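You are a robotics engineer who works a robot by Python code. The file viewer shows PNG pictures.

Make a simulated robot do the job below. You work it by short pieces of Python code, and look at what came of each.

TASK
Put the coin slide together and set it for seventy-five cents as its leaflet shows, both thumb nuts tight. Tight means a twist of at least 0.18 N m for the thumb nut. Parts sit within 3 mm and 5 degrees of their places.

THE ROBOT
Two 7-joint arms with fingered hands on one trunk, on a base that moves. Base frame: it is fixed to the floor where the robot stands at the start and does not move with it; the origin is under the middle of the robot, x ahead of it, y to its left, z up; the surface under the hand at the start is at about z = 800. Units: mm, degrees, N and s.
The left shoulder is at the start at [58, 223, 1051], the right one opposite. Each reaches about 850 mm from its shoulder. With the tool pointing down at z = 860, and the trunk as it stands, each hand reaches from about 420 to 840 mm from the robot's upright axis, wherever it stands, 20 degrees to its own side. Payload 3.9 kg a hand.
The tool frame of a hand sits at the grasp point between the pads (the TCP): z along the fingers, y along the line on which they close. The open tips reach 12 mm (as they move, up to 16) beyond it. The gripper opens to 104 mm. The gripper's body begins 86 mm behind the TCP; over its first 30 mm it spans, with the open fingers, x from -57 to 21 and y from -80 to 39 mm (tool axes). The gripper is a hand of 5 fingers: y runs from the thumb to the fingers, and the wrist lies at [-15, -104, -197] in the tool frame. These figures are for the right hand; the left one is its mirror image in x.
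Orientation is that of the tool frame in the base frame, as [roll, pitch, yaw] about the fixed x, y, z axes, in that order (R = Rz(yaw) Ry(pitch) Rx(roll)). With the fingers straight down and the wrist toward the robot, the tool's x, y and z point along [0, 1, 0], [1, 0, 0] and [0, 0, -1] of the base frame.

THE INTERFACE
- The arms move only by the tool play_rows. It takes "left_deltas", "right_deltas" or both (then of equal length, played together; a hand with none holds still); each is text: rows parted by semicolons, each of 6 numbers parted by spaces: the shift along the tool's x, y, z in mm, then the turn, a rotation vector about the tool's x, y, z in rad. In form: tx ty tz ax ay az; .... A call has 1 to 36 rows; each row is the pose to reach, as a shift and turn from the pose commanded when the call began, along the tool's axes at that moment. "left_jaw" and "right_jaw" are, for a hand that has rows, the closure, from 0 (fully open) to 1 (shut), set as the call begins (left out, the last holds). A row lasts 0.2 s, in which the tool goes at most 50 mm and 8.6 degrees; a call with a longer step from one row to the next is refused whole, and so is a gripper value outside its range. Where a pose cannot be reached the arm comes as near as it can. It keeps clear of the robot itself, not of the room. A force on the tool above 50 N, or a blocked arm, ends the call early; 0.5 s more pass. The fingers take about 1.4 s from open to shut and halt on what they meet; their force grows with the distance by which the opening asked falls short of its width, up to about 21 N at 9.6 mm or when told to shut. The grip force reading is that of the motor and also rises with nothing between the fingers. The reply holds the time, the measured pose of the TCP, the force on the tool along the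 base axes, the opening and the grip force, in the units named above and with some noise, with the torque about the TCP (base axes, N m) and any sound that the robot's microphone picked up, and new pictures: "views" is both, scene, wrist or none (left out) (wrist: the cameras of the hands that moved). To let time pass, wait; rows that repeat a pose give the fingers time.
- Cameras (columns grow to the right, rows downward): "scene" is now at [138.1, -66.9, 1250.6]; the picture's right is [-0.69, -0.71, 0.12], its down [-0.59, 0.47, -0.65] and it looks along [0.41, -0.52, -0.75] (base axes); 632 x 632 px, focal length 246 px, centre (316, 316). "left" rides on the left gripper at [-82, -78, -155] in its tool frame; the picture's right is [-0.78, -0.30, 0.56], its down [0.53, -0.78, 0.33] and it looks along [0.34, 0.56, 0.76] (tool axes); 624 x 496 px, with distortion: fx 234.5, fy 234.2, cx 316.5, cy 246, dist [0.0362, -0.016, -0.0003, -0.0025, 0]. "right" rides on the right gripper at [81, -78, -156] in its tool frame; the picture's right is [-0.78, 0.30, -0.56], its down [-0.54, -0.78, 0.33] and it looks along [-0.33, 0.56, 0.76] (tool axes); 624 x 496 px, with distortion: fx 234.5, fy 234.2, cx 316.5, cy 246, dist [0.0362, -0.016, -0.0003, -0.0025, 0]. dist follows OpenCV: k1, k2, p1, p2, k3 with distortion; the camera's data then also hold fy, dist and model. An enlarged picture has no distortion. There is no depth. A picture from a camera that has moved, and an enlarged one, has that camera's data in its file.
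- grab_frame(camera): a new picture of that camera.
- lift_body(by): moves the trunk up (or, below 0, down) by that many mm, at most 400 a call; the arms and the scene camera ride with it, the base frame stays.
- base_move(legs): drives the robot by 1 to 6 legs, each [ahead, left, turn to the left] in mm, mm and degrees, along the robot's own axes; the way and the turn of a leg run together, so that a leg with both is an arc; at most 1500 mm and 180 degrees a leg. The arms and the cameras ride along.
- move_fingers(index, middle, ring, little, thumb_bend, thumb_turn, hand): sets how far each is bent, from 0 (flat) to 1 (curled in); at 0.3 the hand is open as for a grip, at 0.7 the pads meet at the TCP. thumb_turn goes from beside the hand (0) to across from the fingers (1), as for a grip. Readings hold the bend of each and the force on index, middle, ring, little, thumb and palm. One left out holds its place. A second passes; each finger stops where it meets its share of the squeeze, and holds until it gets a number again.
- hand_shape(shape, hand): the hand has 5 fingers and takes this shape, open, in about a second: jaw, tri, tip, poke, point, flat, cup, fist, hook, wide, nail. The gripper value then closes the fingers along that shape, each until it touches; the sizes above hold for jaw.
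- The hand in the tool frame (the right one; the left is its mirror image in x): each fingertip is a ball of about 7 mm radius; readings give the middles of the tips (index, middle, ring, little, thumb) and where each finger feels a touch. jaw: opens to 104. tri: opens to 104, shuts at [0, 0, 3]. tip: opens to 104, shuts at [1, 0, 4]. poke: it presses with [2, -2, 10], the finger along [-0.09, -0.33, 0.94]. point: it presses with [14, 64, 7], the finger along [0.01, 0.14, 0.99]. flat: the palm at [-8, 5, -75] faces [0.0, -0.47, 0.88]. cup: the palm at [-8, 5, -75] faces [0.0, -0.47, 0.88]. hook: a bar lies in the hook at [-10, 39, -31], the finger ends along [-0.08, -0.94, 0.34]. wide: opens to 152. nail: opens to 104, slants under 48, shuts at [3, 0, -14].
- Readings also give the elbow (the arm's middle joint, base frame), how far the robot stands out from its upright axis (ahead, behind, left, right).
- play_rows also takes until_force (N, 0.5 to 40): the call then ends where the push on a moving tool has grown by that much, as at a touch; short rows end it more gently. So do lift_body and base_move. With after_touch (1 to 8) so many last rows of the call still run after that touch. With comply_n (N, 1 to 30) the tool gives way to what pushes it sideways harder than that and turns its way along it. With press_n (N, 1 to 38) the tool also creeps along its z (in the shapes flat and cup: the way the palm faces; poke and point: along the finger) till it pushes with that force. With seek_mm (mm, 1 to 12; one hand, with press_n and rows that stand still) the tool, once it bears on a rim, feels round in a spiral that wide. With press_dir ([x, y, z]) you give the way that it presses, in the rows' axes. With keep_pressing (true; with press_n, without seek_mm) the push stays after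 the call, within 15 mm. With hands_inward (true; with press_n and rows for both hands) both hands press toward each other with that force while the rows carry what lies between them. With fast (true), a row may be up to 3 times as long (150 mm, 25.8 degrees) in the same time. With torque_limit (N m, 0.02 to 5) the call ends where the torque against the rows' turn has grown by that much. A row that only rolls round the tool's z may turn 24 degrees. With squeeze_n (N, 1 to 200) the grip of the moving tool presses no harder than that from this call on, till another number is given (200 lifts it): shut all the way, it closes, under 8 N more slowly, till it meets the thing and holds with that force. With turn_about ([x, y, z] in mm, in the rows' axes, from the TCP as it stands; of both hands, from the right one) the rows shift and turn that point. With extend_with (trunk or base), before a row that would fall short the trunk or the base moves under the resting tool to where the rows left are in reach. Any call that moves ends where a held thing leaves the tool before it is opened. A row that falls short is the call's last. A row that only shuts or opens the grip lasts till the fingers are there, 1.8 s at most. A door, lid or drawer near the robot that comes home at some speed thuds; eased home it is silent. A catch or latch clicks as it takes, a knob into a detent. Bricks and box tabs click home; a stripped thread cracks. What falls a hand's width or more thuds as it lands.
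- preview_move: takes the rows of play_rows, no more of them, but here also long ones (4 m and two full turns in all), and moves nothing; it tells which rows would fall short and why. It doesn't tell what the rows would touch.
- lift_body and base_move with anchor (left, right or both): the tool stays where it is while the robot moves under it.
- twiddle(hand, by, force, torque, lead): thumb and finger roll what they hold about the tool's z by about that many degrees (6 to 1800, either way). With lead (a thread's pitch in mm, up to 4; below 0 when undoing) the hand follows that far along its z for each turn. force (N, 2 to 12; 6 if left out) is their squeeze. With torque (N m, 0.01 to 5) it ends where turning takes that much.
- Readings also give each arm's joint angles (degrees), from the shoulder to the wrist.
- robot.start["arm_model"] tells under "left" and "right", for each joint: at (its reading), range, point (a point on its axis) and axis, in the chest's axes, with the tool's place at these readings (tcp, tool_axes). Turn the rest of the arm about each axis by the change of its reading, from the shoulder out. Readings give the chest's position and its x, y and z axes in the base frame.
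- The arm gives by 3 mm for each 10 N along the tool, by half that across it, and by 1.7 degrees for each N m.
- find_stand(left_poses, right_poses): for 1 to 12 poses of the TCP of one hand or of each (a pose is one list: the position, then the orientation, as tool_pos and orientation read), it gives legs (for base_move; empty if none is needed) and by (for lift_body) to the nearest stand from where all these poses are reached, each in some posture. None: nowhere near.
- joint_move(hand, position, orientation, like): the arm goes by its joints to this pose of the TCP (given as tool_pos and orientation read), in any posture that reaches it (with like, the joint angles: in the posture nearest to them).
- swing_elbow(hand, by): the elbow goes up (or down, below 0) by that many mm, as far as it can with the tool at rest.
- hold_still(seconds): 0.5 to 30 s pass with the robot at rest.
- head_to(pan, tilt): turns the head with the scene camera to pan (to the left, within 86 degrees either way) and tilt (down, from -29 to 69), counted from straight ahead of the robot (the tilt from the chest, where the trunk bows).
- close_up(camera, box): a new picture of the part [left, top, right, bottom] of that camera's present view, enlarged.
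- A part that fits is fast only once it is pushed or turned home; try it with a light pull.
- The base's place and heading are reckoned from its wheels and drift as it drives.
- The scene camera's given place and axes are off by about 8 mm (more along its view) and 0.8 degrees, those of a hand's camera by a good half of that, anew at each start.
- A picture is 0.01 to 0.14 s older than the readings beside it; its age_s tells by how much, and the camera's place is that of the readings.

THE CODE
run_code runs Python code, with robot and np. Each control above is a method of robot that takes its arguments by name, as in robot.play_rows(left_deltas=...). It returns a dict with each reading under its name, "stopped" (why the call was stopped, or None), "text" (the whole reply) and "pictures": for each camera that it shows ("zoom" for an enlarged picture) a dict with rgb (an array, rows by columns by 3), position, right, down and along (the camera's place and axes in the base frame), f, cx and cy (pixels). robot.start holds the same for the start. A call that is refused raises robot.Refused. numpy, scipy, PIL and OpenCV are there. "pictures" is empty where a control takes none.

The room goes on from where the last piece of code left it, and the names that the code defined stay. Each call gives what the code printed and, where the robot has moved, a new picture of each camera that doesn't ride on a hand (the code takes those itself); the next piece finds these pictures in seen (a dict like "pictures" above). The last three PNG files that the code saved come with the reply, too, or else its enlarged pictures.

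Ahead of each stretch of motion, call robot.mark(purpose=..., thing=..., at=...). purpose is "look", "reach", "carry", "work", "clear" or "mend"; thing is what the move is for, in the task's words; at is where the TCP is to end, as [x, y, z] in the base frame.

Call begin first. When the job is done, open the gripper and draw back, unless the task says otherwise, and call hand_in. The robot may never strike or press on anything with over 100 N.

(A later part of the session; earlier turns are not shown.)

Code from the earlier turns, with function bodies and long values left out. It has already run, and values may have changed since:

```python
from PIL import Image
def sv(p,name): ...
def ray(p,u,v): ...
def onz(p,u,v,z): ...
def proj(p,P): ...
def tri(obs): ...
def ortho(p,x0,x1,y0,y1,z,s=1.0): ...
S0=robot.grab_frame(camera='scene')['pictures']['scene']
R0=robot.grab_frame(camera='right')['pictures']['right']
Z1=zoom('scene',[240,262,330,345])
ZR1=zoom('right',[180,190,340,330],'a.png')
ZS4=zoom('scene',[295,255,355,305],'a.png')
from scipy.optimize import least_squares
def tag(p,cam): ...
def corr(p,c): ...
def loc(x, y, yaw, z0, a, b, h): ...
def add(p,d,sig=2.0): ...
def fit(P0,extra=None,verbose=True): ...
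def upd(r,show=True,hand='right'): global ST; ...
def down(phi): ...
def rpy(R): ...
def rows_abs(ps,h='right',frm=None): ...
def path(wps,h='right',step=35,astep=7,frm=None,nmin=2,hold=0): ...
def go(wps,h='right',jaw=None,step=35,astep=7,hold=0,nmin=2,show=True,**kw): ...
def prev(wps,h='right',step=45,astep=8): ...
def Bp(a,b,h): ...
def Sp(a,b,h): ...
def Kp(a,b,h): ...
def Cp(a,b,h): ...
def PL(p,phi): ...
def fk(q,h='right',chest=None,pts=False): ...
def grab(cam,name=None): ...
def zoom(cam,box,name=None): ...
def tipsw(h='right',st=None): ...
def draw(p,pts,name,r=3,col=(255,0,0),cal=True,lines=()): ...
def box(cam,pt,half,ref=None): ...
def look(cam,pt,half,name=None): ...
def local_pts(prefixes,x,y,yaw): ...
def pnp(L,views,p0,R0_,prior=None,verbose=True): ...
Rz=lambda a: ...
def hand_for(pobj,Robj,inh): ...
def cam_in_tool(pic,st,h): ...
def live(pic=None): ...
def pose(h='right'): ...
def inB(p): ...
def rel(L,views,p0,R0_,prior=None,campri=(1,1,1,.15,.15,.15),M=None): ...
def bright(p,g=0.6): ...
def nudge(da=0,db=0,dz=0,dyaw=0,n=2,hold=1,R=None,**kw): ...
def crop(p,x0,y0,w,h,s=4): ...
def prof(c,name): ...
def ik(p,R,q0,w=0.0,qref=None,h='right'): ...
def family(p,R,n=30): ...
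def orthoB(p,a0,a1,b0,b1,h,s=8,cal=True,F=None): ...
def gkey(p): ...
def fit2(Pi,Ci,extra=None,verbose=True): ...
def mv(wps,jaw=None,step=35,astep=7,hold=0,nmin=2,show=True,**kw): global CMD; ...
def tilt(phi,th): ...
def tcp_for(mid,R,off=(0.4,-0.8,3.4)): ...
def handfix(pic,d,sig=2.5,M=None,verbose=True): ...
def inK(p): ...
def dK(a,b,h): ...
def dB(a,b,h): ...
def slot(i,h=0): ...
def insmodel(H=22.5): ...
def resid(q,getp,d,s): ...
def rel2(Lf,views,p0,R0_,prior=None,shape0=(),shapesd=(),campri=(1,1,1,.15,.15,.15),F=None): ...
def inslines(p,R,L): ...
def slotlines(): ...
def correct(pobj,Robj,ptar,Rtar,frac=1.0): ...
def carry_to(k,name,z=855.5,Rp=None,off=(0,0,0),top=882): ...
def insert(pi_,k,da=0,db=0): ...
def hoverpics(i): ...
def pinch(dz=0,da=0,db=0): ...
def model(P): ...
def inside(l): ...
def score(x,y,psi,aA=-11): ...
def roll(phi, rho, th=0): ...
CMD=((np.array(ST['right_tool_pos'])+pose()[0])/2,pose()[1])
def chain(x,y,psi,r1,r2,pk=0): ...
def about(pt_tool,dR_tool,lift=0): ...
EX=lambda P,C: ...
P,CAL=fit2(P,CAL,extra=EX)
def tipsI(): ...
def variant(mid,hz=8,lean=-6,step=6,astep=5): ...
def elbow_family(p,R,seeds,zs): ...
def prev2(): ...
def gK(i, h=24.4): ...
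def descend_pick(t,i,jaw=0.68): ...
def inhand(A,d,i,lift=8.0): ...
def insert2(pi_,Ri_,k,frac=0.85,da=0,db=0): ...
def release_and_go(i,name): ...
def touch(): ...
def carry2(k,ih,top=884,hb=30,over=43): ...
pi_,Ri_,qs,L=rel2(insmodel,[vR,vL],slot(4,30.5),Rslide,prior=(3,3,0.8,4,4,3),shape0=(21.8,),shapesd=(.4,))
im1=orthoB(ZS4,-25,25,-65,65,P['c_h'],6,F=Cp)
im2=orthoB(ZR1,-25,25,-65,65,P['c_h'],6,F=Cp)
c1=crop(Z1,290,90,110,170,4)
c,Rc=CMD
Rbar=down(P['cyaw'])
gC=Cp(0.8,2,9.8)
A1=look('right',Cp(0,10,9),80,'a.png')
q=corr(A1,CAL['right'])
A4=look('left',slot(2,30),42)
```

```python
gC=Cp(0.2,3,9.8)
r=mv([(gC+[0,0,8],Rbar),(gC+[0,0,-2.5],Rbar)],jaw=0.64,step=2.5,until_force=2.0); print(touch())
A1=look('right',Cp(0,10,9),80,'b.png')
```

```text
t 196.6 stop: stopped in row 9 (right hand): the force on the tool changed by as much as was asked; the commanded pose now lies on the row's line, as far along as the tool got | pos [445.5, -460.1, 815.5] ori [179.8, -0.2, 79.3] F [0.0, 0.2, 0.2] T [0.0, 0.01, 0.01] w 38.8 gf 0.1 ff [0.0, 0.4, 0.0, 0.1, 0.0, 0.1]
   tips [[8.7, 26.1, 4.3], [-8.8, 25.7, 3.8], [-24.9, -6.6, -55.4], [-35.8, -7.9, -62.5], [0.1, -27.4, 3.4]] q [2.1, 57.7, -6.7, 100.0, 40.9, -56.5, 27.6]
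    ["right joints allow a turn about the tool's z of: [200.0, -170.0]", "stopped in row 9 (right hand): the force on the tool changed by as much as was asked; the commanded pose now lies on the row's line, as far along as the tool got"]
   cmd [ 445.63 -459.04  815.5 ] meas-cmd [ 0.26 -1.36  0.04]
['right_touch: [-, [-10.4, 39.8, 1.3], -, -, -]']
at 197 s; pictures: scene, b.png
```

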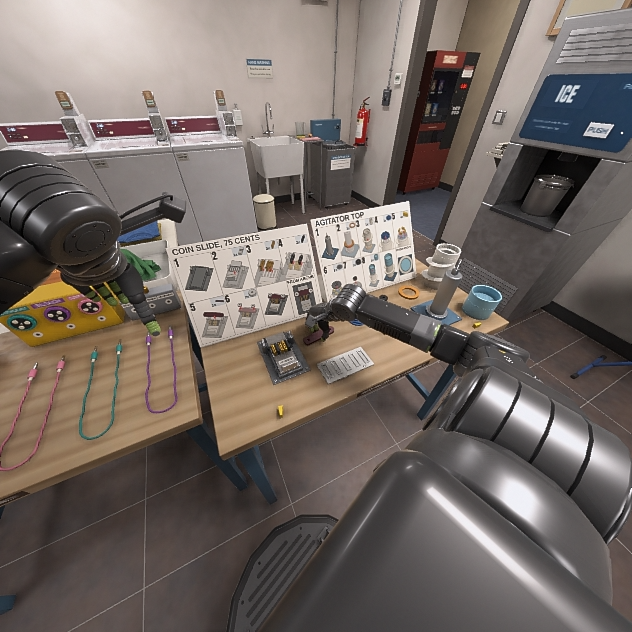

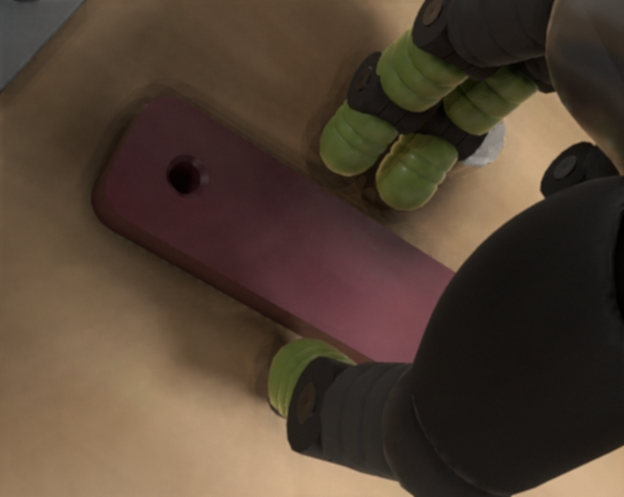

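```python
gC=Cp(-0.8,7,9.8)
r=mv([(gC+[0,0,4.2],Rbar),(gC+[0,0,-2.5],Rbar)],jaw=0.675,step=1.3,until_force=2.0); print(touch())
A1=look('right',Cp(0,10,9),80,'b.png')
```

```text
t 199.2 stop: stopped in row 10 (right hand): the force on the tool changed by as much as was asked; the commanded pose now lies on the row's line, as far along as the tool got | pos [445.2, -454.4, 811.0] ori [179.8, -0.2, 79.3] F [0.5, -0.6, 0.3] T [0.03, 0.01, -0.04] w 35.3 gf 0.1 ff [0.0, 0.1, 0.1, 0.0, 1.2, 0.0]
   tips [[9.4, 23.2, 3.3], [-8.5, 23.4, 3.4], [-24.9, -7.7, -56.8], [-36.8, -8.2, -62.2], [-0.2, -25.2, 3.6]] q [2.2, 57.1, -7.1, 100.2, 40.2, -56.6, 28.0]
    ["right joints allow a turn about the tool's z of: [200.0, -170.0]", "stopped in row 10 (right hand): the force on the tool changed by as much as was asked; the commanded pose now lies on the row's line, as far along as the tool got"]
   cmd [ 445.4  -454.92  811.82] meas-cmd [ 0.33  0.15 -0.01]
['right_touch: [-, -, -, -, [3.9, -27.4, 12.3]]']
at 199 s; pictures: scene, b.png
```

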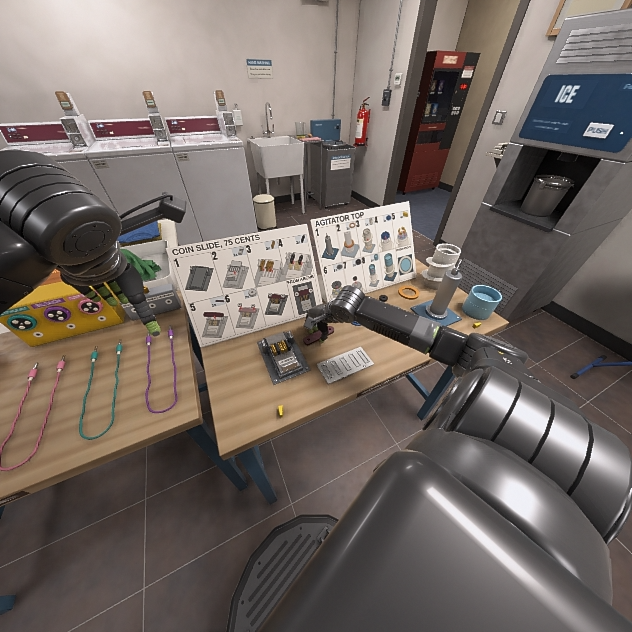

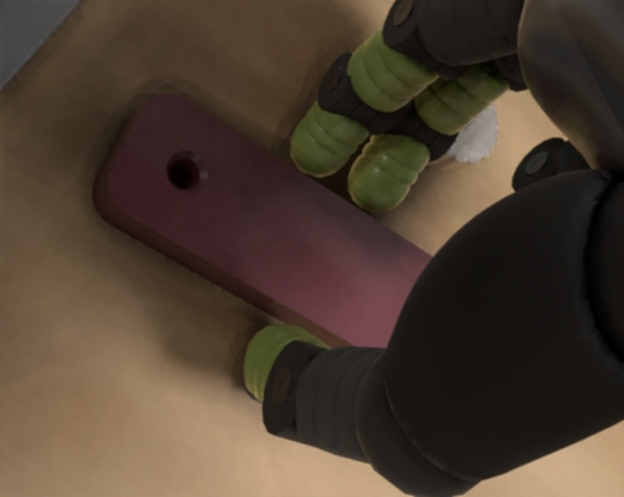

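```python
r=mv([(CMD[0]+[0,0,0.1],Rbar)],jaw=1.0,squeeze_n=12,hold=5); print(touch())
BBOX=[215,215,395,358]
A1=zoom('right',BBOX); sv(bright(A1,0.7),'b.png')
robot.mark(purpose='carry',thing='bar',at=[float(v) for v in Bp(34,7,52)])
r=mv([(CMD[0]+[0,0,12],Rbar)],step=4,hold=2); print(touch())
A1=zoom('right',BBOX); sv(bright(A1,0.7),'a.png')
A3=look('scene',Cp(0,0,19),36,'c.png')
```

```text
t 201.6 stop: None | pos [444.8, -454.6, 810.1] ori [179.8, -0.2, 79.3] F [-1.2, -0.3, 0.1] T [0.0, 0.0, 0.0] w 26.0 gf 11.8 ff [5.1, 5.1, 0.1, 0.0, 10.6, 0.0]
   tips [[8.4, 18.6, 4.0], [-7.5, 18.7, 2.8], [-25.3, -4.8, -64.4], [-37.0, -6.2, -70.6], [0.0, -20.4, 3.3]] q [2.0, 57.1, -7.0, 100.3, 40.1, -56.6, 28.1]
    ["right joints allow a turn about the tool's z of: [200.0, -170.0]"]
   cmd [ 445.4  -454.92  811.92] meas-cmd [-0.61 -0.03 -0.46]
['right_mean force: [-0.19, 0.04, -0.13]', 'right_touch: [[7.4, 13.6, 4.1], [-8.1, 14.3, 3.5], -, -, [0.1, -14.6, 3.2]]']
t 203.0 stop: None | pos [445.0, -454.4, 823.7] ori [179.8, -0.2, 79.3] F [-0.4, 0.0, -0.5] T [0.01, 0.0, -0.02] w 26.0 gf 11.7 ff [5.1, 5.2, 0.0, 0.0, 10.1, 0.0]
   tips [[8.4, 18.6, 4.0], [-7.5, 18.7, 2.8], [-25.4, -3.9, -66.0], [-37.0, -6.2, -70.6], [0.0, -20.4, 3.3]] q [2.6, 58.0, -6.5, 101.4, 41.0, -58.1, 28.4]
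    ["right joints allow a turn about the tool's z of: [90.0, -180.0]"]
   cmd [ 445.4  -454.92  823.92] meas-cmd [ 1.07  0.62 -0.24]
['right_mean force: [0.0, 0.15, -0.63]', 'right_touch: [[7.6, 14.3, 3.4], [-7.6, 13.6, 3.0], -, -, [-0.1, -14.9, 3.5]]']
at 203 s; pictures: scene, b.png, a.png, c.png
```

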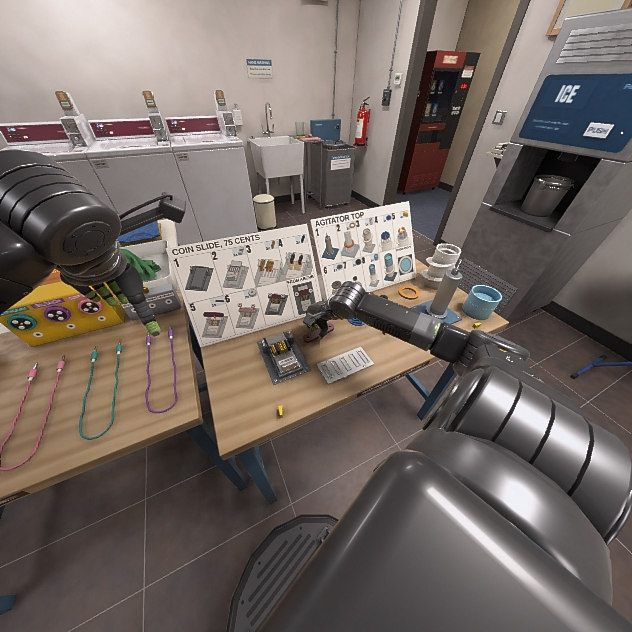

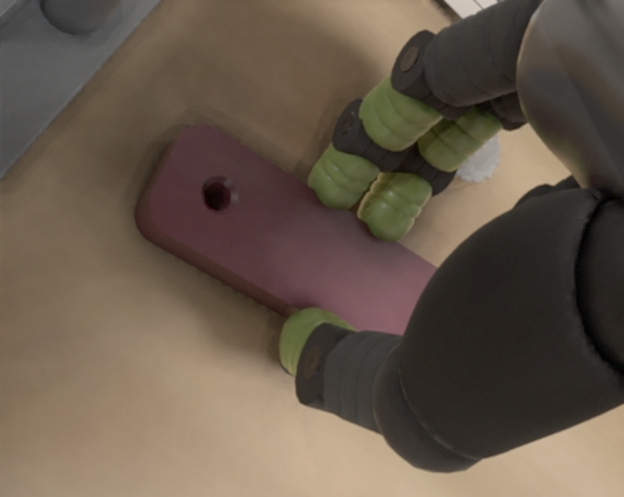

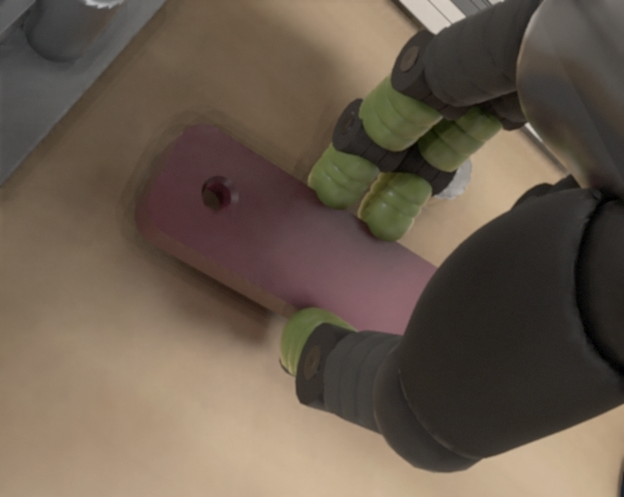

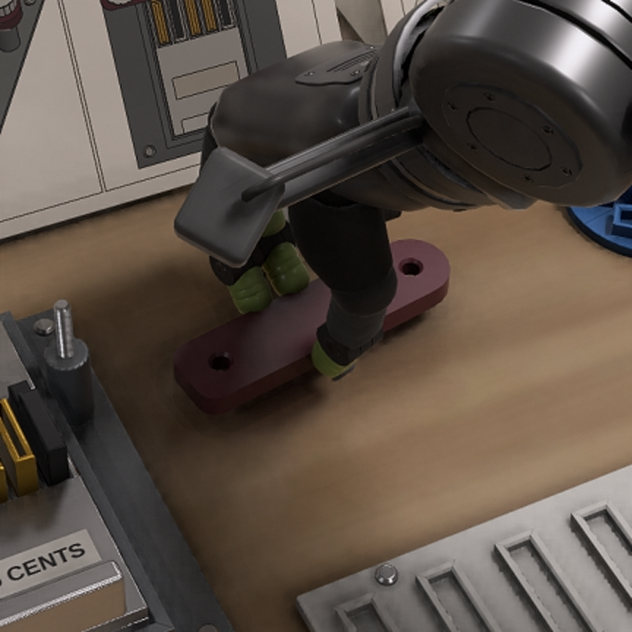

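```python
def barmodel():
    return dict(hL=np.array([0,42.,0]),hR=np.array([0,-42.,0]),FL=np.array([14.4,45,0]),FR=np.array([14.4,-42,0]),NL=np.array([-14.4,45,0]),NR=np.array([-14.4,-42,0]),EF=np.array([8,56.4,0]),EN=np.array([-8,56.4,0]),nL=np.array([-14.4,45,-9]),nR=np.array([-14.4,-42,-9]))
vR=(A1,{},{'hL':(219,194),('FL','FR'):[(230,137),(300,181),(432,264)]},2)
vS=(A3,dict(studR=(61,305),bsFR=(45,326),rpFL=(298,596),k0FL=(338,609),k1FL=(418,572),k2FL=(496,538),k3FL=(573,506)),dict(hL=(221,361),hR=(412,266)),2)
pb_,Rb_,qs,L=rel2(barmodel,[vR,vS],Cp(0,0,8+12),Rz(P['cyaw']),prior=(3,3,0.7,0.5,0.5,2))
p,R=live(A1); ihB=(R.inv().apply(pb_-p),R.inv()*Rb_); print(ihB[0],rpy(ihB[1]))
Rbase=Rz(P['byaw'])
def barat(htop): return hand_for(Bp(P['b_ua'],0,htop),Rbase,ihB)
w=barat(58.1+9+4); c,Rc=CMD
r=mv([(c+[0,0,30],Rc),(c*0.75+w[0]*0.25+[0,0,48],w[1]),(w[0]+dB(0,-30,10),w[1]),(w[0]+[0,0,4],w[1]),w],step=16,hold=2); print(touch())
A1=zoom('right',BBOX); sv(bright(A1,0.7),'a.png')
A4=look('left',Bp(34,10,55),55); sv(bright(A4,0.7),'b.png')
A3=look('scene',Bp(34,0,55),32); sv(bright(A3,0.7),'c.png')
m=model(P)
for X in (A1,A4,A3):
    q=corr(X,CAL[X['cam']]); print({k:np.round(proj(q,m[k])[0]).astype(int).tolist() for k in ('studL','studR','bsFL','bsFR','bpFL','pssNL','pssFL','pssNR')})
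```

```text
in base [  24.14 -134.93   20.03] rpy [-0.11  0.    8.27] shape [] sd [0.74 0.73 0.68 0.47 0.5  0.57] rms 0.63 cams [[0.4, 0.8, -0.0, -0.1, 0.0, -0.0], [-0.2, 0.2, 0.1, -0.1, -0.0, 0.3]]
[-7.08 -0.99  1.37] [179.72  -0.22  90.13]
t 206.3 stop: None | pos [502.5, -329.7, 875.6] ori [179.8, -0.5, 71.2] F [-0.1, 0.7, -1.2] T [0.01, 0.02, 0.01] w 25.9 gf 11.8 ff [5.1, 5.0, 0.0, 0.0, 10.1, 0.0]
   tips [[8.4, 18.6, 4.0], [-7.5, 18.7, 2.8], [-25.4, -3.9, -66.0], [-37.0, -6.2, -70.6], [0.0, -20.4, 3.3]] q [26.2, 42.3, -22.3, 106.6, 23.7, -83.8, 44.9]
    ["right joints allow a turn about the tool's z of: [50.0, -200.0]"]
   cmd [ 502.52 -330.41  874.74] meas-cmd [0.22 0.4  0.63]
['right_mean force: [0.28, 0.35, -0.69]', 'right_touch: [[7.7, 13.9, 4.5], [-7.9, 13.9, 3.6], -, -, [0.3, -15.1, 3.4]]']
{'studL': [197, 214], 'studR': [454, 367], 'bsFL': [167, 138], 'bsFR': [393, 278], 'bpFL': [154, 105], 'pssNL': [114, 431], 'pssFL': [187, 276], 'pssNR': [297, 518]}
{'studL': [182, 281], 'studR': [709, 174], 'bsFL': [66, 222], 'bsFR': [540, 114], 'bpFL': [17, 208], 'pssNL': [313, 483], 'pssFL': [235, 320], 'pssNR': [664, 435]}
{'studL': [176, 354], 'studR': [445, 265], 'bsFL': [147, 381], 'bsFR': [424, 288], 'bpFL': [115, 376], 'pssNL': [284, 521], 'pssFL': [239, 417], 'pssNR': [465, 456]}
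at 206 s; pictures: scene, a.png, b.png, c.png
```

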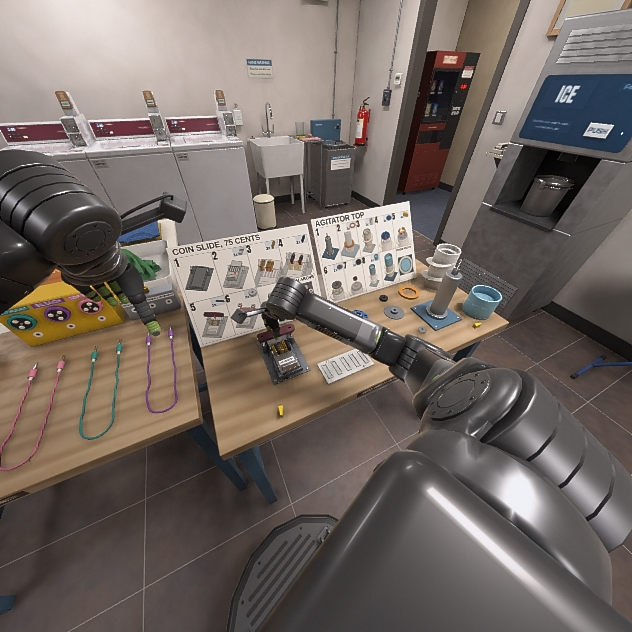

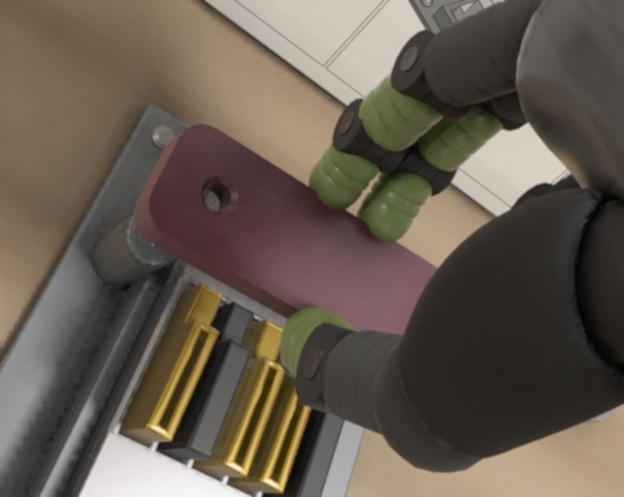

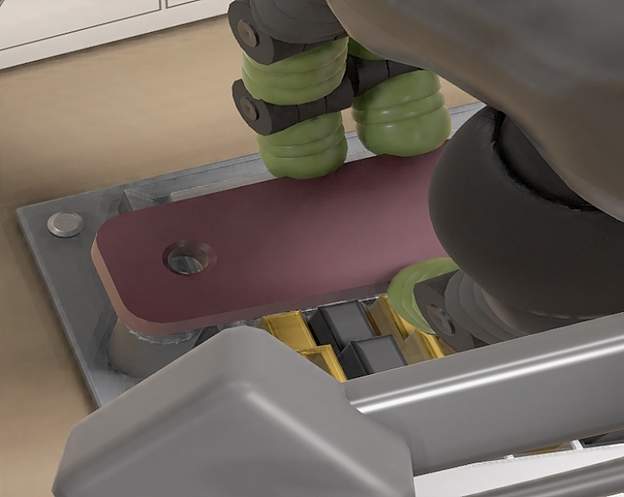

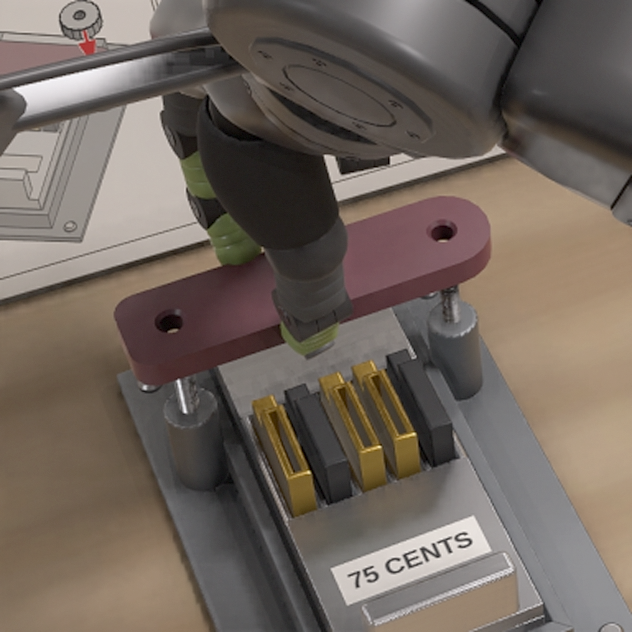

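```python
_model3=model
def model(P):
    m=_model3(P)
    for l,sb in (('L',1),('R',-1)): m['post'+l]=loc(P['bx'],P['by'],P['byaw'],P['z0'],P['b_ua'],sb*P['b_ub'],33.3)
    return m
vR=(A1,dict(bpFL=(151,104),pssNL=(111,432),bsFL=(164,138)),{'hL':(219,194),('FL','FR'):[(230,137),(300,181),(432,264)]},1.5)
vL=(A4,dict(bpFL=(17,209),bsFL=(65,223)),{'hL':(189,257),('FL','FR'):[(125,213),(273,180),(440,146)],('NL','NR'):[(160,323),(385,281)]},2)
vS=(A3,dict(bpFL=(117,376),pssNL=(287,521),postL=(190,411),postR=(452,320)),dict(hL=(171,321),hR=(442,231)),2)
pb_,Rb_,qs,L=rel2(barmodel,[vR,vL,vS],Bp(33.9,0,71.5),Rbase,prior=(3,3,0.8,0.6,0.6,2))
print('holes',inB(pb_+Rb_.apply(L['hL'])),inB(pb_+Rb_.apply(L['hR'])),'studs',P['b_ua'],P['b_ub'])
```

```text
in base [35.14  0.14 71.58] rpy [-0.24  0.15 -0.15] shape [] sd [0.44 0.41 0.68 0.55 0.58 0.46] rms 0.4 cams [[0.6, 0.1, 0.5, -0.0, 0.0, 0.1], [-0.1, -0.2, -0.0, -0.0, 0.0, -0.1], [-0.2, -0.0, -0.0, 0.0, -0.0, 0.0]]
holes [35.26 42.14 71.41] [ 35.03 -41.85  71.76] studs 33.8708060723377 42.01178942595148
at 206 s; pictures: none, as the robot has not moved
```

```python
c,Rc=CMD; d=dB(-1.3,-0.1,0)
r=mv([(c+d+[0,0,-2],Rc),(c+d+[0,0,-21.5],Rc)],step=1.8,until_force=3.5); print(touch(),'down',c[2]-CMD[0][2])
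A1=zoom('right',BBOX); sv(bright(A1,0.7),'a.png')
A3=look('scene',Bp(34,0,45),32); sv(bright(A3,0.7),'c.png')
```

```text
t 209.8 stop: stopped in row 14 (right hand): the force on the tool changed by as much as was asked; the commanded pose now lies on the row's line, as far along as the tool got | pos [503.0, -329.3, 855.5] ori [179.9, -0.5, 71.2] F [-1.5, -1.5, 0.6] T [0.02, 0.07, -0.05] w 25.6 gf 11.7 ff [5.5, 4.6, 0.0, 0.1, 12.3, 0.0]
   tips [[8.9, 19.1, 4.7], [-9.2, 19.9, 3.4], [-25.4, -3.9, -66.0], [-36.6, -5.7, -70.7], [0.0, -20.4, 3.3]] q [24.4, 41.7, -22.8, 104.9, 22.2, -80.8, 45.2]
    ["right joints allow a turn about the tool's z of: [60.0, -200.0]", "stopped in row 14 (right hand): the force on the tool changed by as much as was asked; the commanded pose now lies on the row's line, as far along as the tool got"]
   cmd [ 501.26 -330.08  855.17] meas-cmd [1.52 0.14 0.01]
['right_touch: [[9.2, 14.0, 4.3], [-8.7, 13.9, 3.6], -, -, [0.6, -17.0, 3.8]]'] down 19.57308034112532
at 210 s; pictures: scene, a.png, c.png
```

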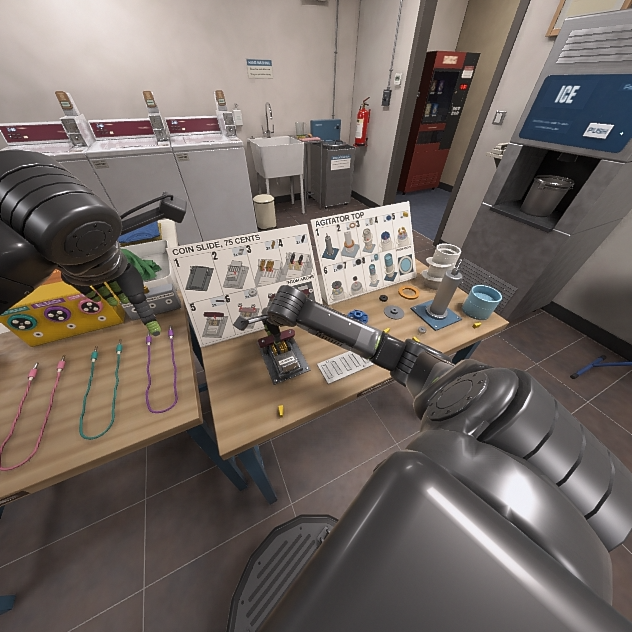

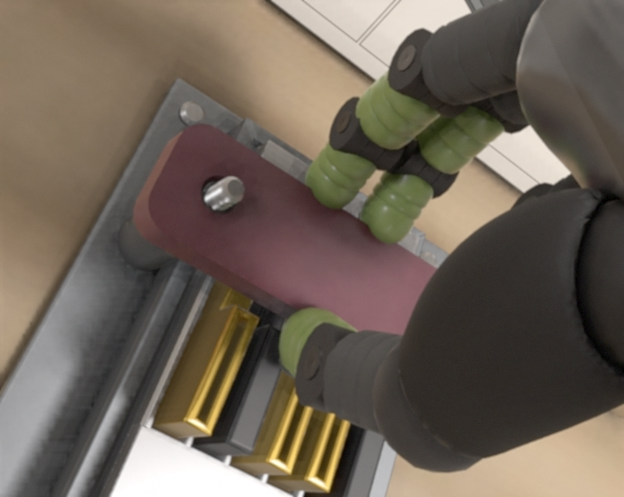

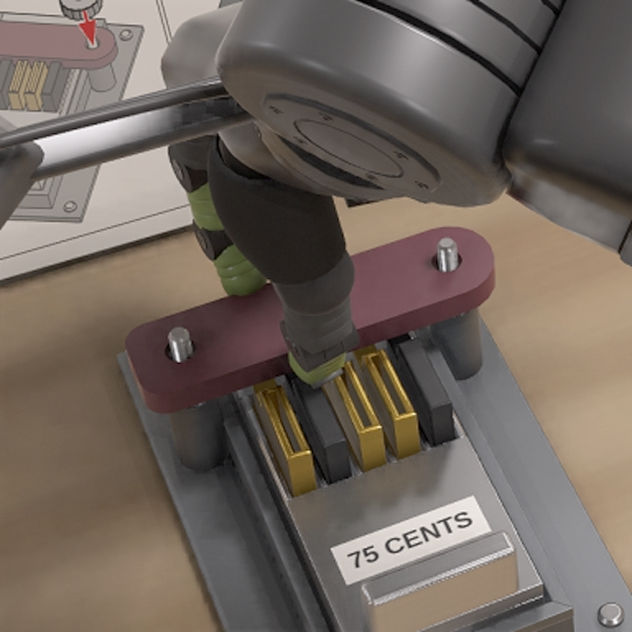

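```python
c,Rc=CMD
robot.mark(purpose='clear',thing='bar',at=[float(v) for v in c+[0,0,30]])
r=mv([(c+[0,0,0.8],Rc)],jaw=0.64,show=False)
r=mv([(c+[0,0,24]+dB(0,-3,0),Rc)],step=12,hold=1)
A1=look('right',Bp(34,20,42),80); sv(bright(A1,0.7),'a.png')
A4=look('left',Bp(34,10,42),55); sv(bright(A4,0.7),'b.png')
A3=look('scene',Bp(34,0,40),32); sv(bright(A3,0.7),'c.png')
m=model(P)
for X in (A1,A4,A3):
    q=corr(X,CAL[X['cam']]); print({k:np.round(proj(q,m[k])[0]).astype(int).tolist() for k in ('studL','studR','bsFL','bsFR','bpFL','pssNL','pssFL','pssNR')},proj(q,[Bp(33.9,42,42.3),Bp(33.9,-42,42.3)]))
```

```text
cmd [ 501.26 -330.08  855.97] meas-cmd [ 0.65  0.26 -0.21]
t 212.9 stop: None | pos [500.1, -332.0, 878.0] ori [179.8, -0.5, 71.2] F [-0.3, -0.1, 0.1] T [0.0, 0.0, 0.0] w 37.0 gf 0.2 ff [0.1, 0.1, 0.1, 0.0, 0.0, 0.0]
   tips [[8.2, 25.3, 4.2], [-9.7, 24.6, 4.2], [-25.0, -6.4, -55.4], [-35.6, -7.7, -62.6], [0.0, -27.4, 2.3]] q [25.8, 42.8, -21.6, 107.4, 24.1, -84.2, 44.7]
    ["right joints allow a turn about the tool's z of: [50.0, -200.0]"]
   cmd [ 500.27 -332.91  879.17] meas-cmd [ 0.12  0.55 -0.45]
{'studL': [259, 187], 'studR': [547, 357], 'bsFL': [229, 104], 'bsFR': [482, 260], 'bpFL': [214, 68], 'pssNL': [168, 428], 'pssFL': [250, 257], 'pssNR': [372, 525]} [[232.02 203.99]
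 [508.25 363.19]]
{'studL': [183, 261], 'studR': [710, 155], 'bsFL': [66, 202], 'bsFR': [541, 94], 'bpFL': [18, 188], 'pssNL': [314, 463], 'pssFL': [236, 300], 'pssNR': [665, 416]} [[171.64 283.05]
 [675.24 184.04]]
{'studL': [177, 324], 'studR': [445, 235], 'bsFL': [147, 352], 'bsFR': [424, 259], 'bpFL': [115, 346], 'pssNL': [284, 491], 'pssFL': [239, 387], 'pssNR': [465, 427]} [[184.08 359.27]
 [448.44 270.15]]
at 213 s; pictures: scene, a.png, b.png, c.png
```

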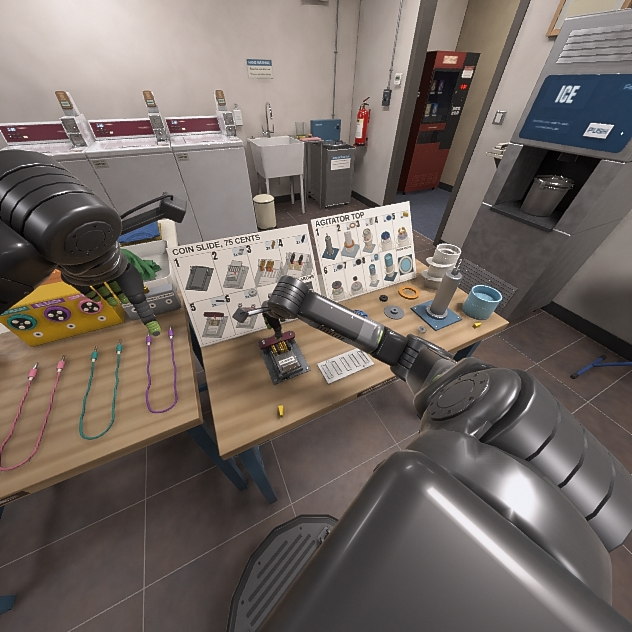

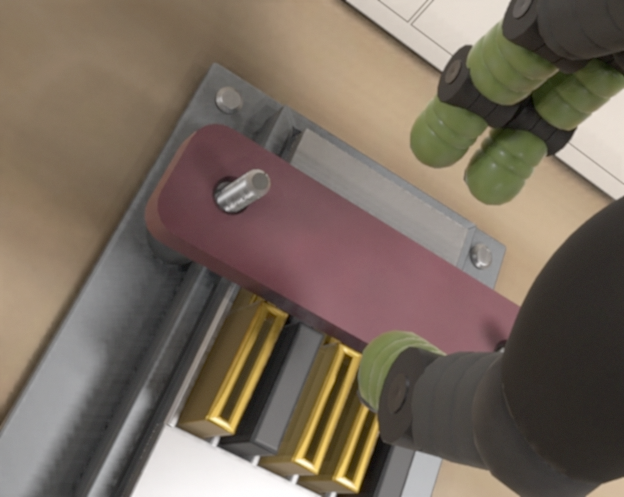

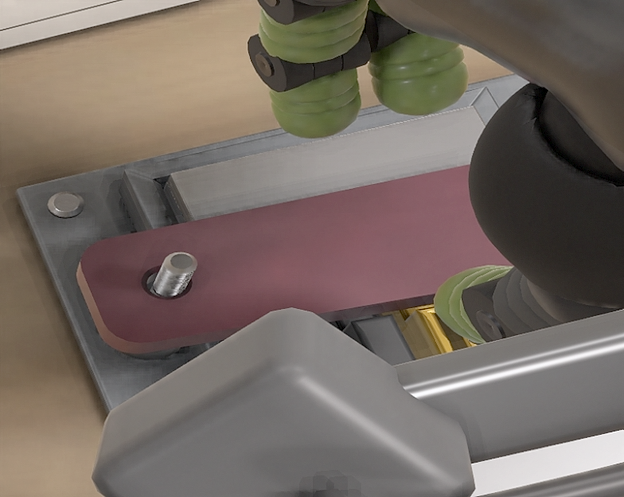

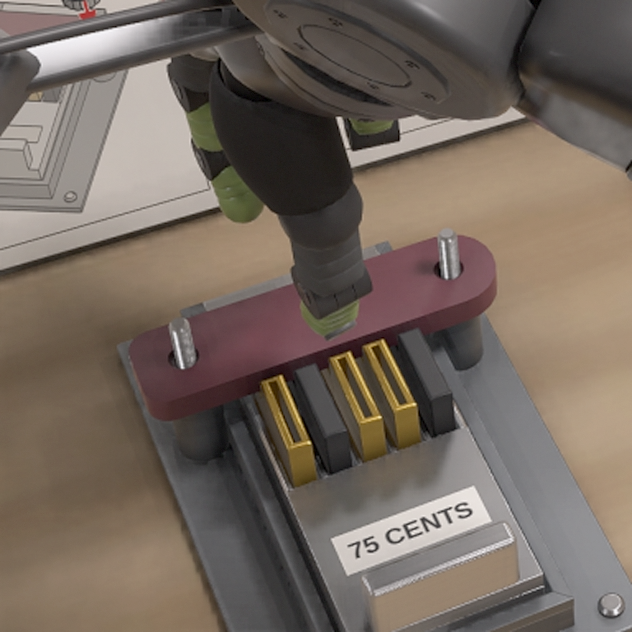

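```python
q=corr(ZS4,CAL['scene'])
e1=onz(q,353,98,803); e2=onz(q,0,158,803); print(inB(e1),inB(e2),'nut',inB(model(P)['n1']))
T_,e=tri([(corr(S0,CAL['scene']),318.5,137.5),(corr(R0,CAL['right']),476,204)]); print(inB(T_),e)
A3=look('scene',model(P)['n1'],20,'a.png'); print(proj(corr(A3,CAL['scene']),model(P)['n1']))
A5=look('scene',model(P)['n2'],30,'b.png'); print(proj(corr(A5,CAL['scene']),model(P)['n2']))
sv(bright(crop(ZS4,150,150,170,150,4),0.7),'c.png')
```

```text
[ 123.28 -202.96    0.76] [127.74 -97.38   0.76] nut [  76.69 -144.19   12.64]
[ 260.87 -200.87  267.65] [0.48025909916191883, 0.4802590991620434]
[[311.26 318.83]]
[[317.21 318.64]]
at 213 s; pictures: a.png, b.png, c.png
```

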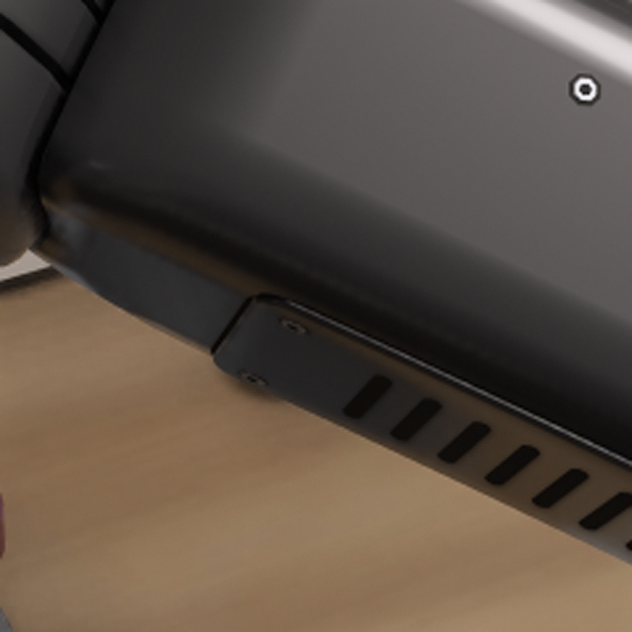

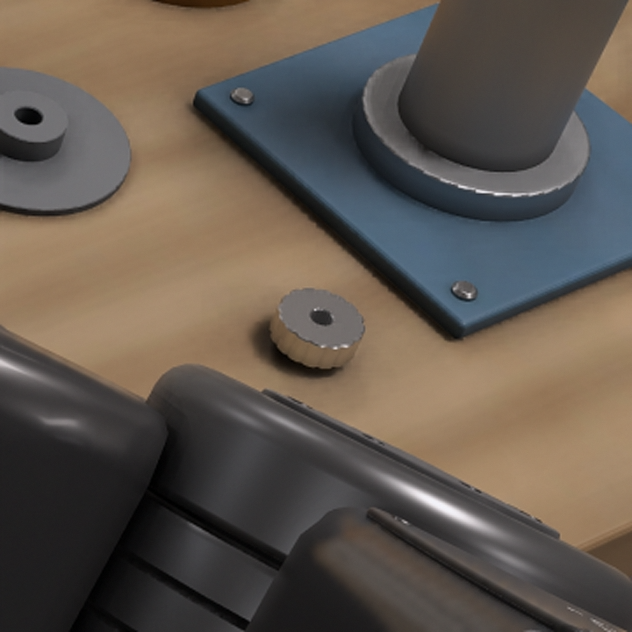

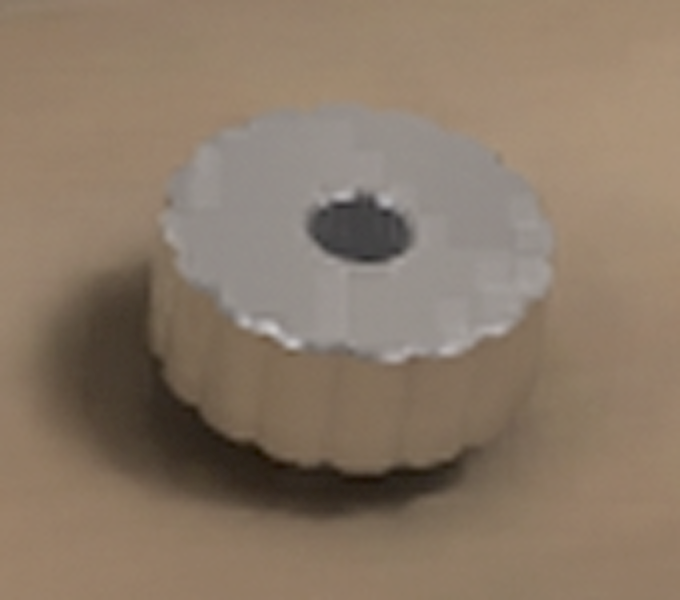

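```python
add(A5,dict(n2=(321,317)),2)
n1=model(P)['n1']; Rn=tilt(-32,-1.5)
MID=np.array([0.1,-0.8,3.3])
gN=np.array([n1[0],n1[1],809.5])-Rn.apply(MID)
robot.mark(purpose='reach',thing='first thumb nut',at=[float(v) for v in gN])
r=upd(robot.hand_shape(shape='tip',hand='right'))
c,Rc=CMD
r=mv([(c*0.5+gN*0.5+[0,0,34]+dB(-12,0,0),Rn),(gN+[0,0,42]+dB(-3,4,0),Rn),(gN+[0,0,21],Rn)],jaw=0.67,step=20,hold=2)
A1=look('right',n1,52); sv(bright(A1,0.7),'a.png'); print(proj(corr(A1,CAL['right']),n1))
A3=look('scene',n1,20,'b.png'); print(proj(corr(A3,CAL['scene']),n1))
A4=look('left',Bp(34,0,42),60); sv(bright(A4,0.7),'c.png')
```

```text
t 213.8 stop: None | pos [500.1, -331.8, 877.9] ori [179.8, -0.5, 71.2] F [-0.2, 0.2, -0.8] T [0.06, 0.02, -0.01] w 96.8 gf 0.1 ff [0.0, 0.0, 0.0, 0.0, 0.0, 0.0]
   tips [[1.2, 58.7, 2.2], [-8.8, -2.7, -45.0], [-25.0, -6.4, -55.4], [-35.6, -7.7, -62.6], [0.0, -58.3, 1.9]] q [25.8, 42.7, -21.6, 107.4, 24.1, -84.2, 44.8]
t 216.6 stop: None | pos [493.0, -486.8, 833.6] ori [178.5, -0.1, 58.2] F [-0.1, 0.1, -0.9] T [0.02, -0.01, -0.02] w 32.0 gf 0.1 ff [0.0, 0.0, 0.1, 0.1, 0.0, 0.1]
   tips [[0.1, 24.0, 5.0], [-8.8, -4.1, -47.7], [-25.0, -6.4, -55.4], [-35.6, -7.7, -62.6], [-0.1, -24.8, 3.0]] q [16.3, 49.9, -10.6, 92.6, 25.8, -69.2, 43.6]
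    ["right joints allow a turn about the tool's z of: [130.0, -120.0]"]
   cmd [ 492.76 -487.49  833.82] meas-cmd [ 0.35 -0.15 -0.64]
[[309.2  250.71]]
[[309.4  318.84]]
at 217 s; pictures: scene, a.png, b.png, c.png
```

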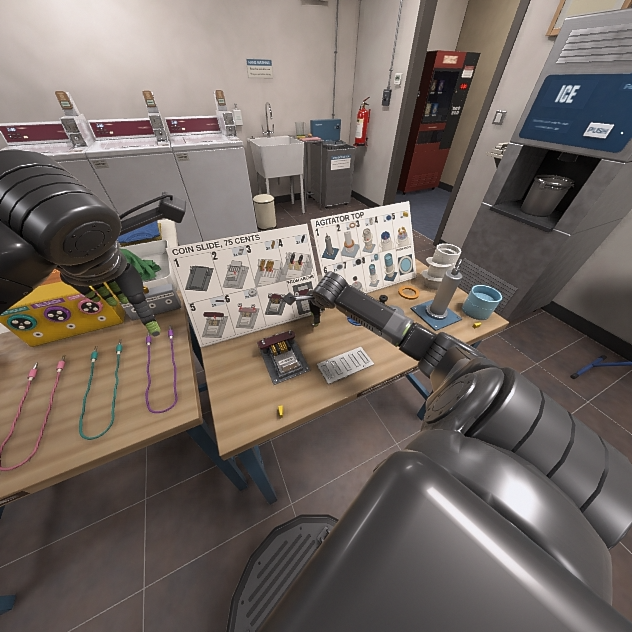

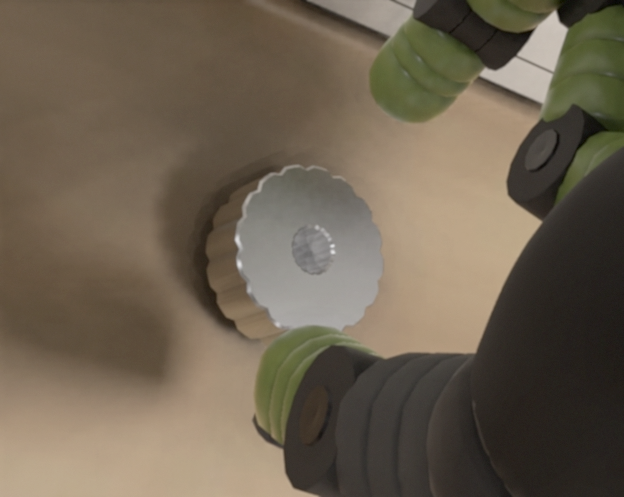

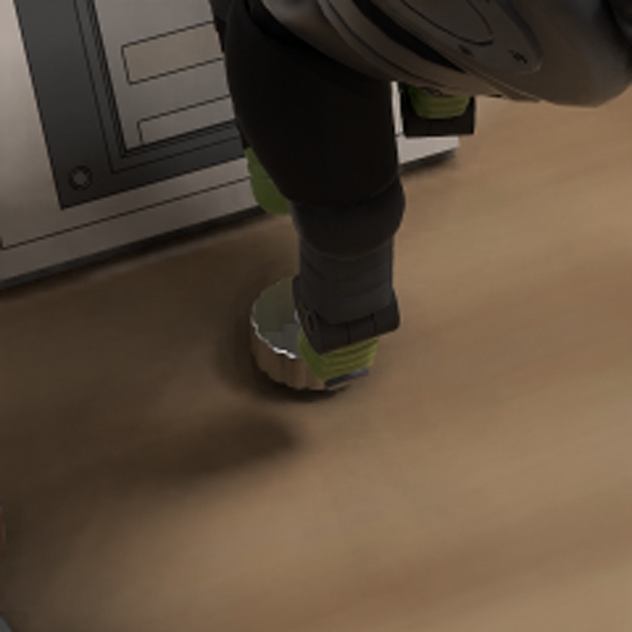

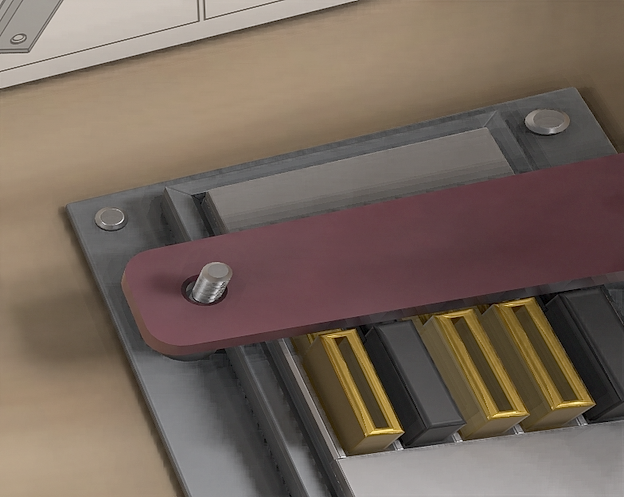

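```python
q=corr(A1,CAL['right'])
rimpts=[(298,166),(345,179),(373,213),(383,262),(375,298),(352,324),(252,298),(236,245),(246,203),(268,176)]
def circ(q,pts,z):
    W=np.array([onz(q,u,v,z)[:2] for u,v in pts]); s=least_squares(lambda x:np.linalg.norm(W-x[:2],axis=1)-x[2],np.r_[W.mean(0),12]); return s.x
cc=circ(q,rimpts,814.3); print(cc,onz(q,312,249,814.3))
for z in (806,804,802,800): print(z,circ(q,[(240,190),(214,218),(206,255),(217,300),(240,333)],z))
p,R=live(A1); err=np.r_[cc[:2],0]-(p+R.apply(MID))*[1,1,0]; print('err',err,'z',p[2],CMD[0][2])
c=CMD[0]+err; gN=c*[1,1,0]+[0,0,812.9]
r=mv([(c+[0,0,-6],Rn),(gN,Rn)],step=3.5,until_force=2.5,hold=1); print(touch())
NBOX=[259,246,363,329]
A1=zoom('right',NBOX); sv(bright(A1,0.7),'a.png')
```

```text
[ 492.52 -487.99   12.82] [ 492.5  -487.94  814.3 ]
806 [ 492.03 -487.43   12.98]
804 [ 492.3  -488.66   13.11]
802 [ 492.57 -489.89   13.25]
800 [ 492.85 -491.11   13.39]
err [-0.14  0.03  0.  ] z 832.7526961134902 833.8198107310658
t 219.1 stop: stopped in row 9 (right hand): the force on the tool changed by as much as was asked; the commanded pose now lies on the row's line, as far along as the tool got | pos [493.7, -487.4, 813.6] ori [178.6, -0.1, 58.2] F [-0.9, 0.4, 0.2] T [-0.02, -0.02, 0.03] w 34.3 gf 0.2 ff [0.1, 0.0, 0.0, 0.0, 0.0, 0.0]
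   tips [[0.1, 24.0, 5.0], [-8.8, -4.1, -47.7], [-25.0, -6.4, -55.4], [-35.6, -7.7, -62.6], [-0.1, -24.8, 3.0]] q [15.7, 49.3, -12.2, 90.4, 24.8, -66.2, 44.4]
    ["right joints allow a turn about the tool's z of: [130.0, -110.0]", "stopped in row 9 (right hand): the force on the tool changed by as much as was asked; the commanded pose now lies on the row's line, as far along as the tool got"]
   cmd [ 492.62 -487.46  813.72] meas-cmd [ 0.95 -0.93  0.03]
[]
at 219 s; pictures: scene, a.png
```

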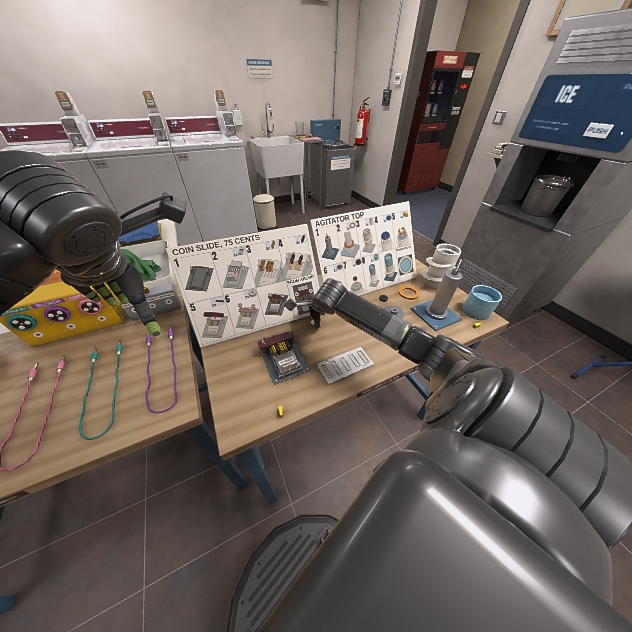

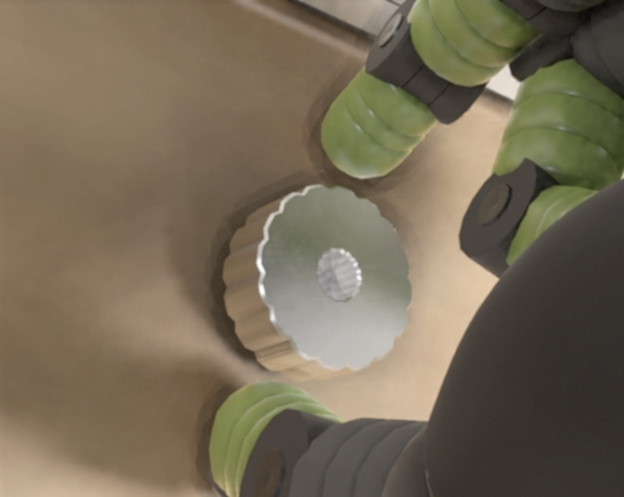

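```python
r=mv([(CMD[0],Rn)],jaw=1.0,squeeze_n=7,hold=8); print(touch())
A1=zoom('right',NBOX); sv(bright(A1,0.7),'b.png'); A_grip=A1; zg=CMD[0][2]
robot.mark(purpose='carry',thing='first thumb nut',at=[float(v) for v in Bp(33.9,42,70)])
r=mv([(CMD[0]+[0,0,10],Rn)],step=4,hold=1); print(touch())
A1=zoom('right',NBOX); sv(bright(A1,0.7),'a.png')
```

```text
t 221.8 stop: None | pos [493.7, -487.6, 814.0] ori [178.5, -0.1, 58.1] F [-0.7, 0.3, -0.5] T [-0.02, -0.03, -0.02] w 19.4 gf 6.8 ff [7.1, 0.0, 0.1, 0.0, 7.3, 0.0]
   tips [[0.0, 14.7, 3.6], [-8.4, -2.0, -57.4], [-24.8, -5.0, -65.9], [-36.5, -4.5, -71.0], [-0.1, -20.7, 2.8]] q [15.7, 49.3, -12.1, 90.4, 24.7, -66.2, 44.4]
    ["right joints allow a turn about the tool's z of: [130.0, -110.0]"]
   cmd [ 492.62 -487.46  813.72] meas-cmd [ 0.95 -1.14  0.37]
['right_mean force: [-0.1, 0.05, 0.27]', 'right_touch: [[0.5, 11.1, 4.1], -, -, -, [0.2, -14.6, 4.1]]']
t 223.1 stop: None | pos [492.3, -487.0, 823.5] ori [178.5, -0.1, 58.1] F [0.3, -0.8, 0.2] T [0.03, -0.02, 0.0] w 19.3 gf 7.0 ff [7.0, 0.0, 0.0, 0.0, 7.0, 0.0]
   tips [[0.0, 14.7, 3.6], [-8.4, -2.0, -57.4], [-24.8, -5.0, -65.9], [-36.5, -4.5, -71.0], [-0.1, -20.7, 2.8]] q [16.0, 50.0, -11.7, 91.8, 25.4, -67.7, 44.4]
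    ["right joints allow a turn about the tool's z of: [130.0, -120.0]"]
   cmd [ 492.62 -487.46  823.72] meas-cmd [-0.04 -0.53  0.07]
['right_touch: [[-0.3, 11.1, 3.7], -, -, -, [0.0, -13.4, 3.6]]']
at 223 s; pictures: scene, b.png, a.png
```

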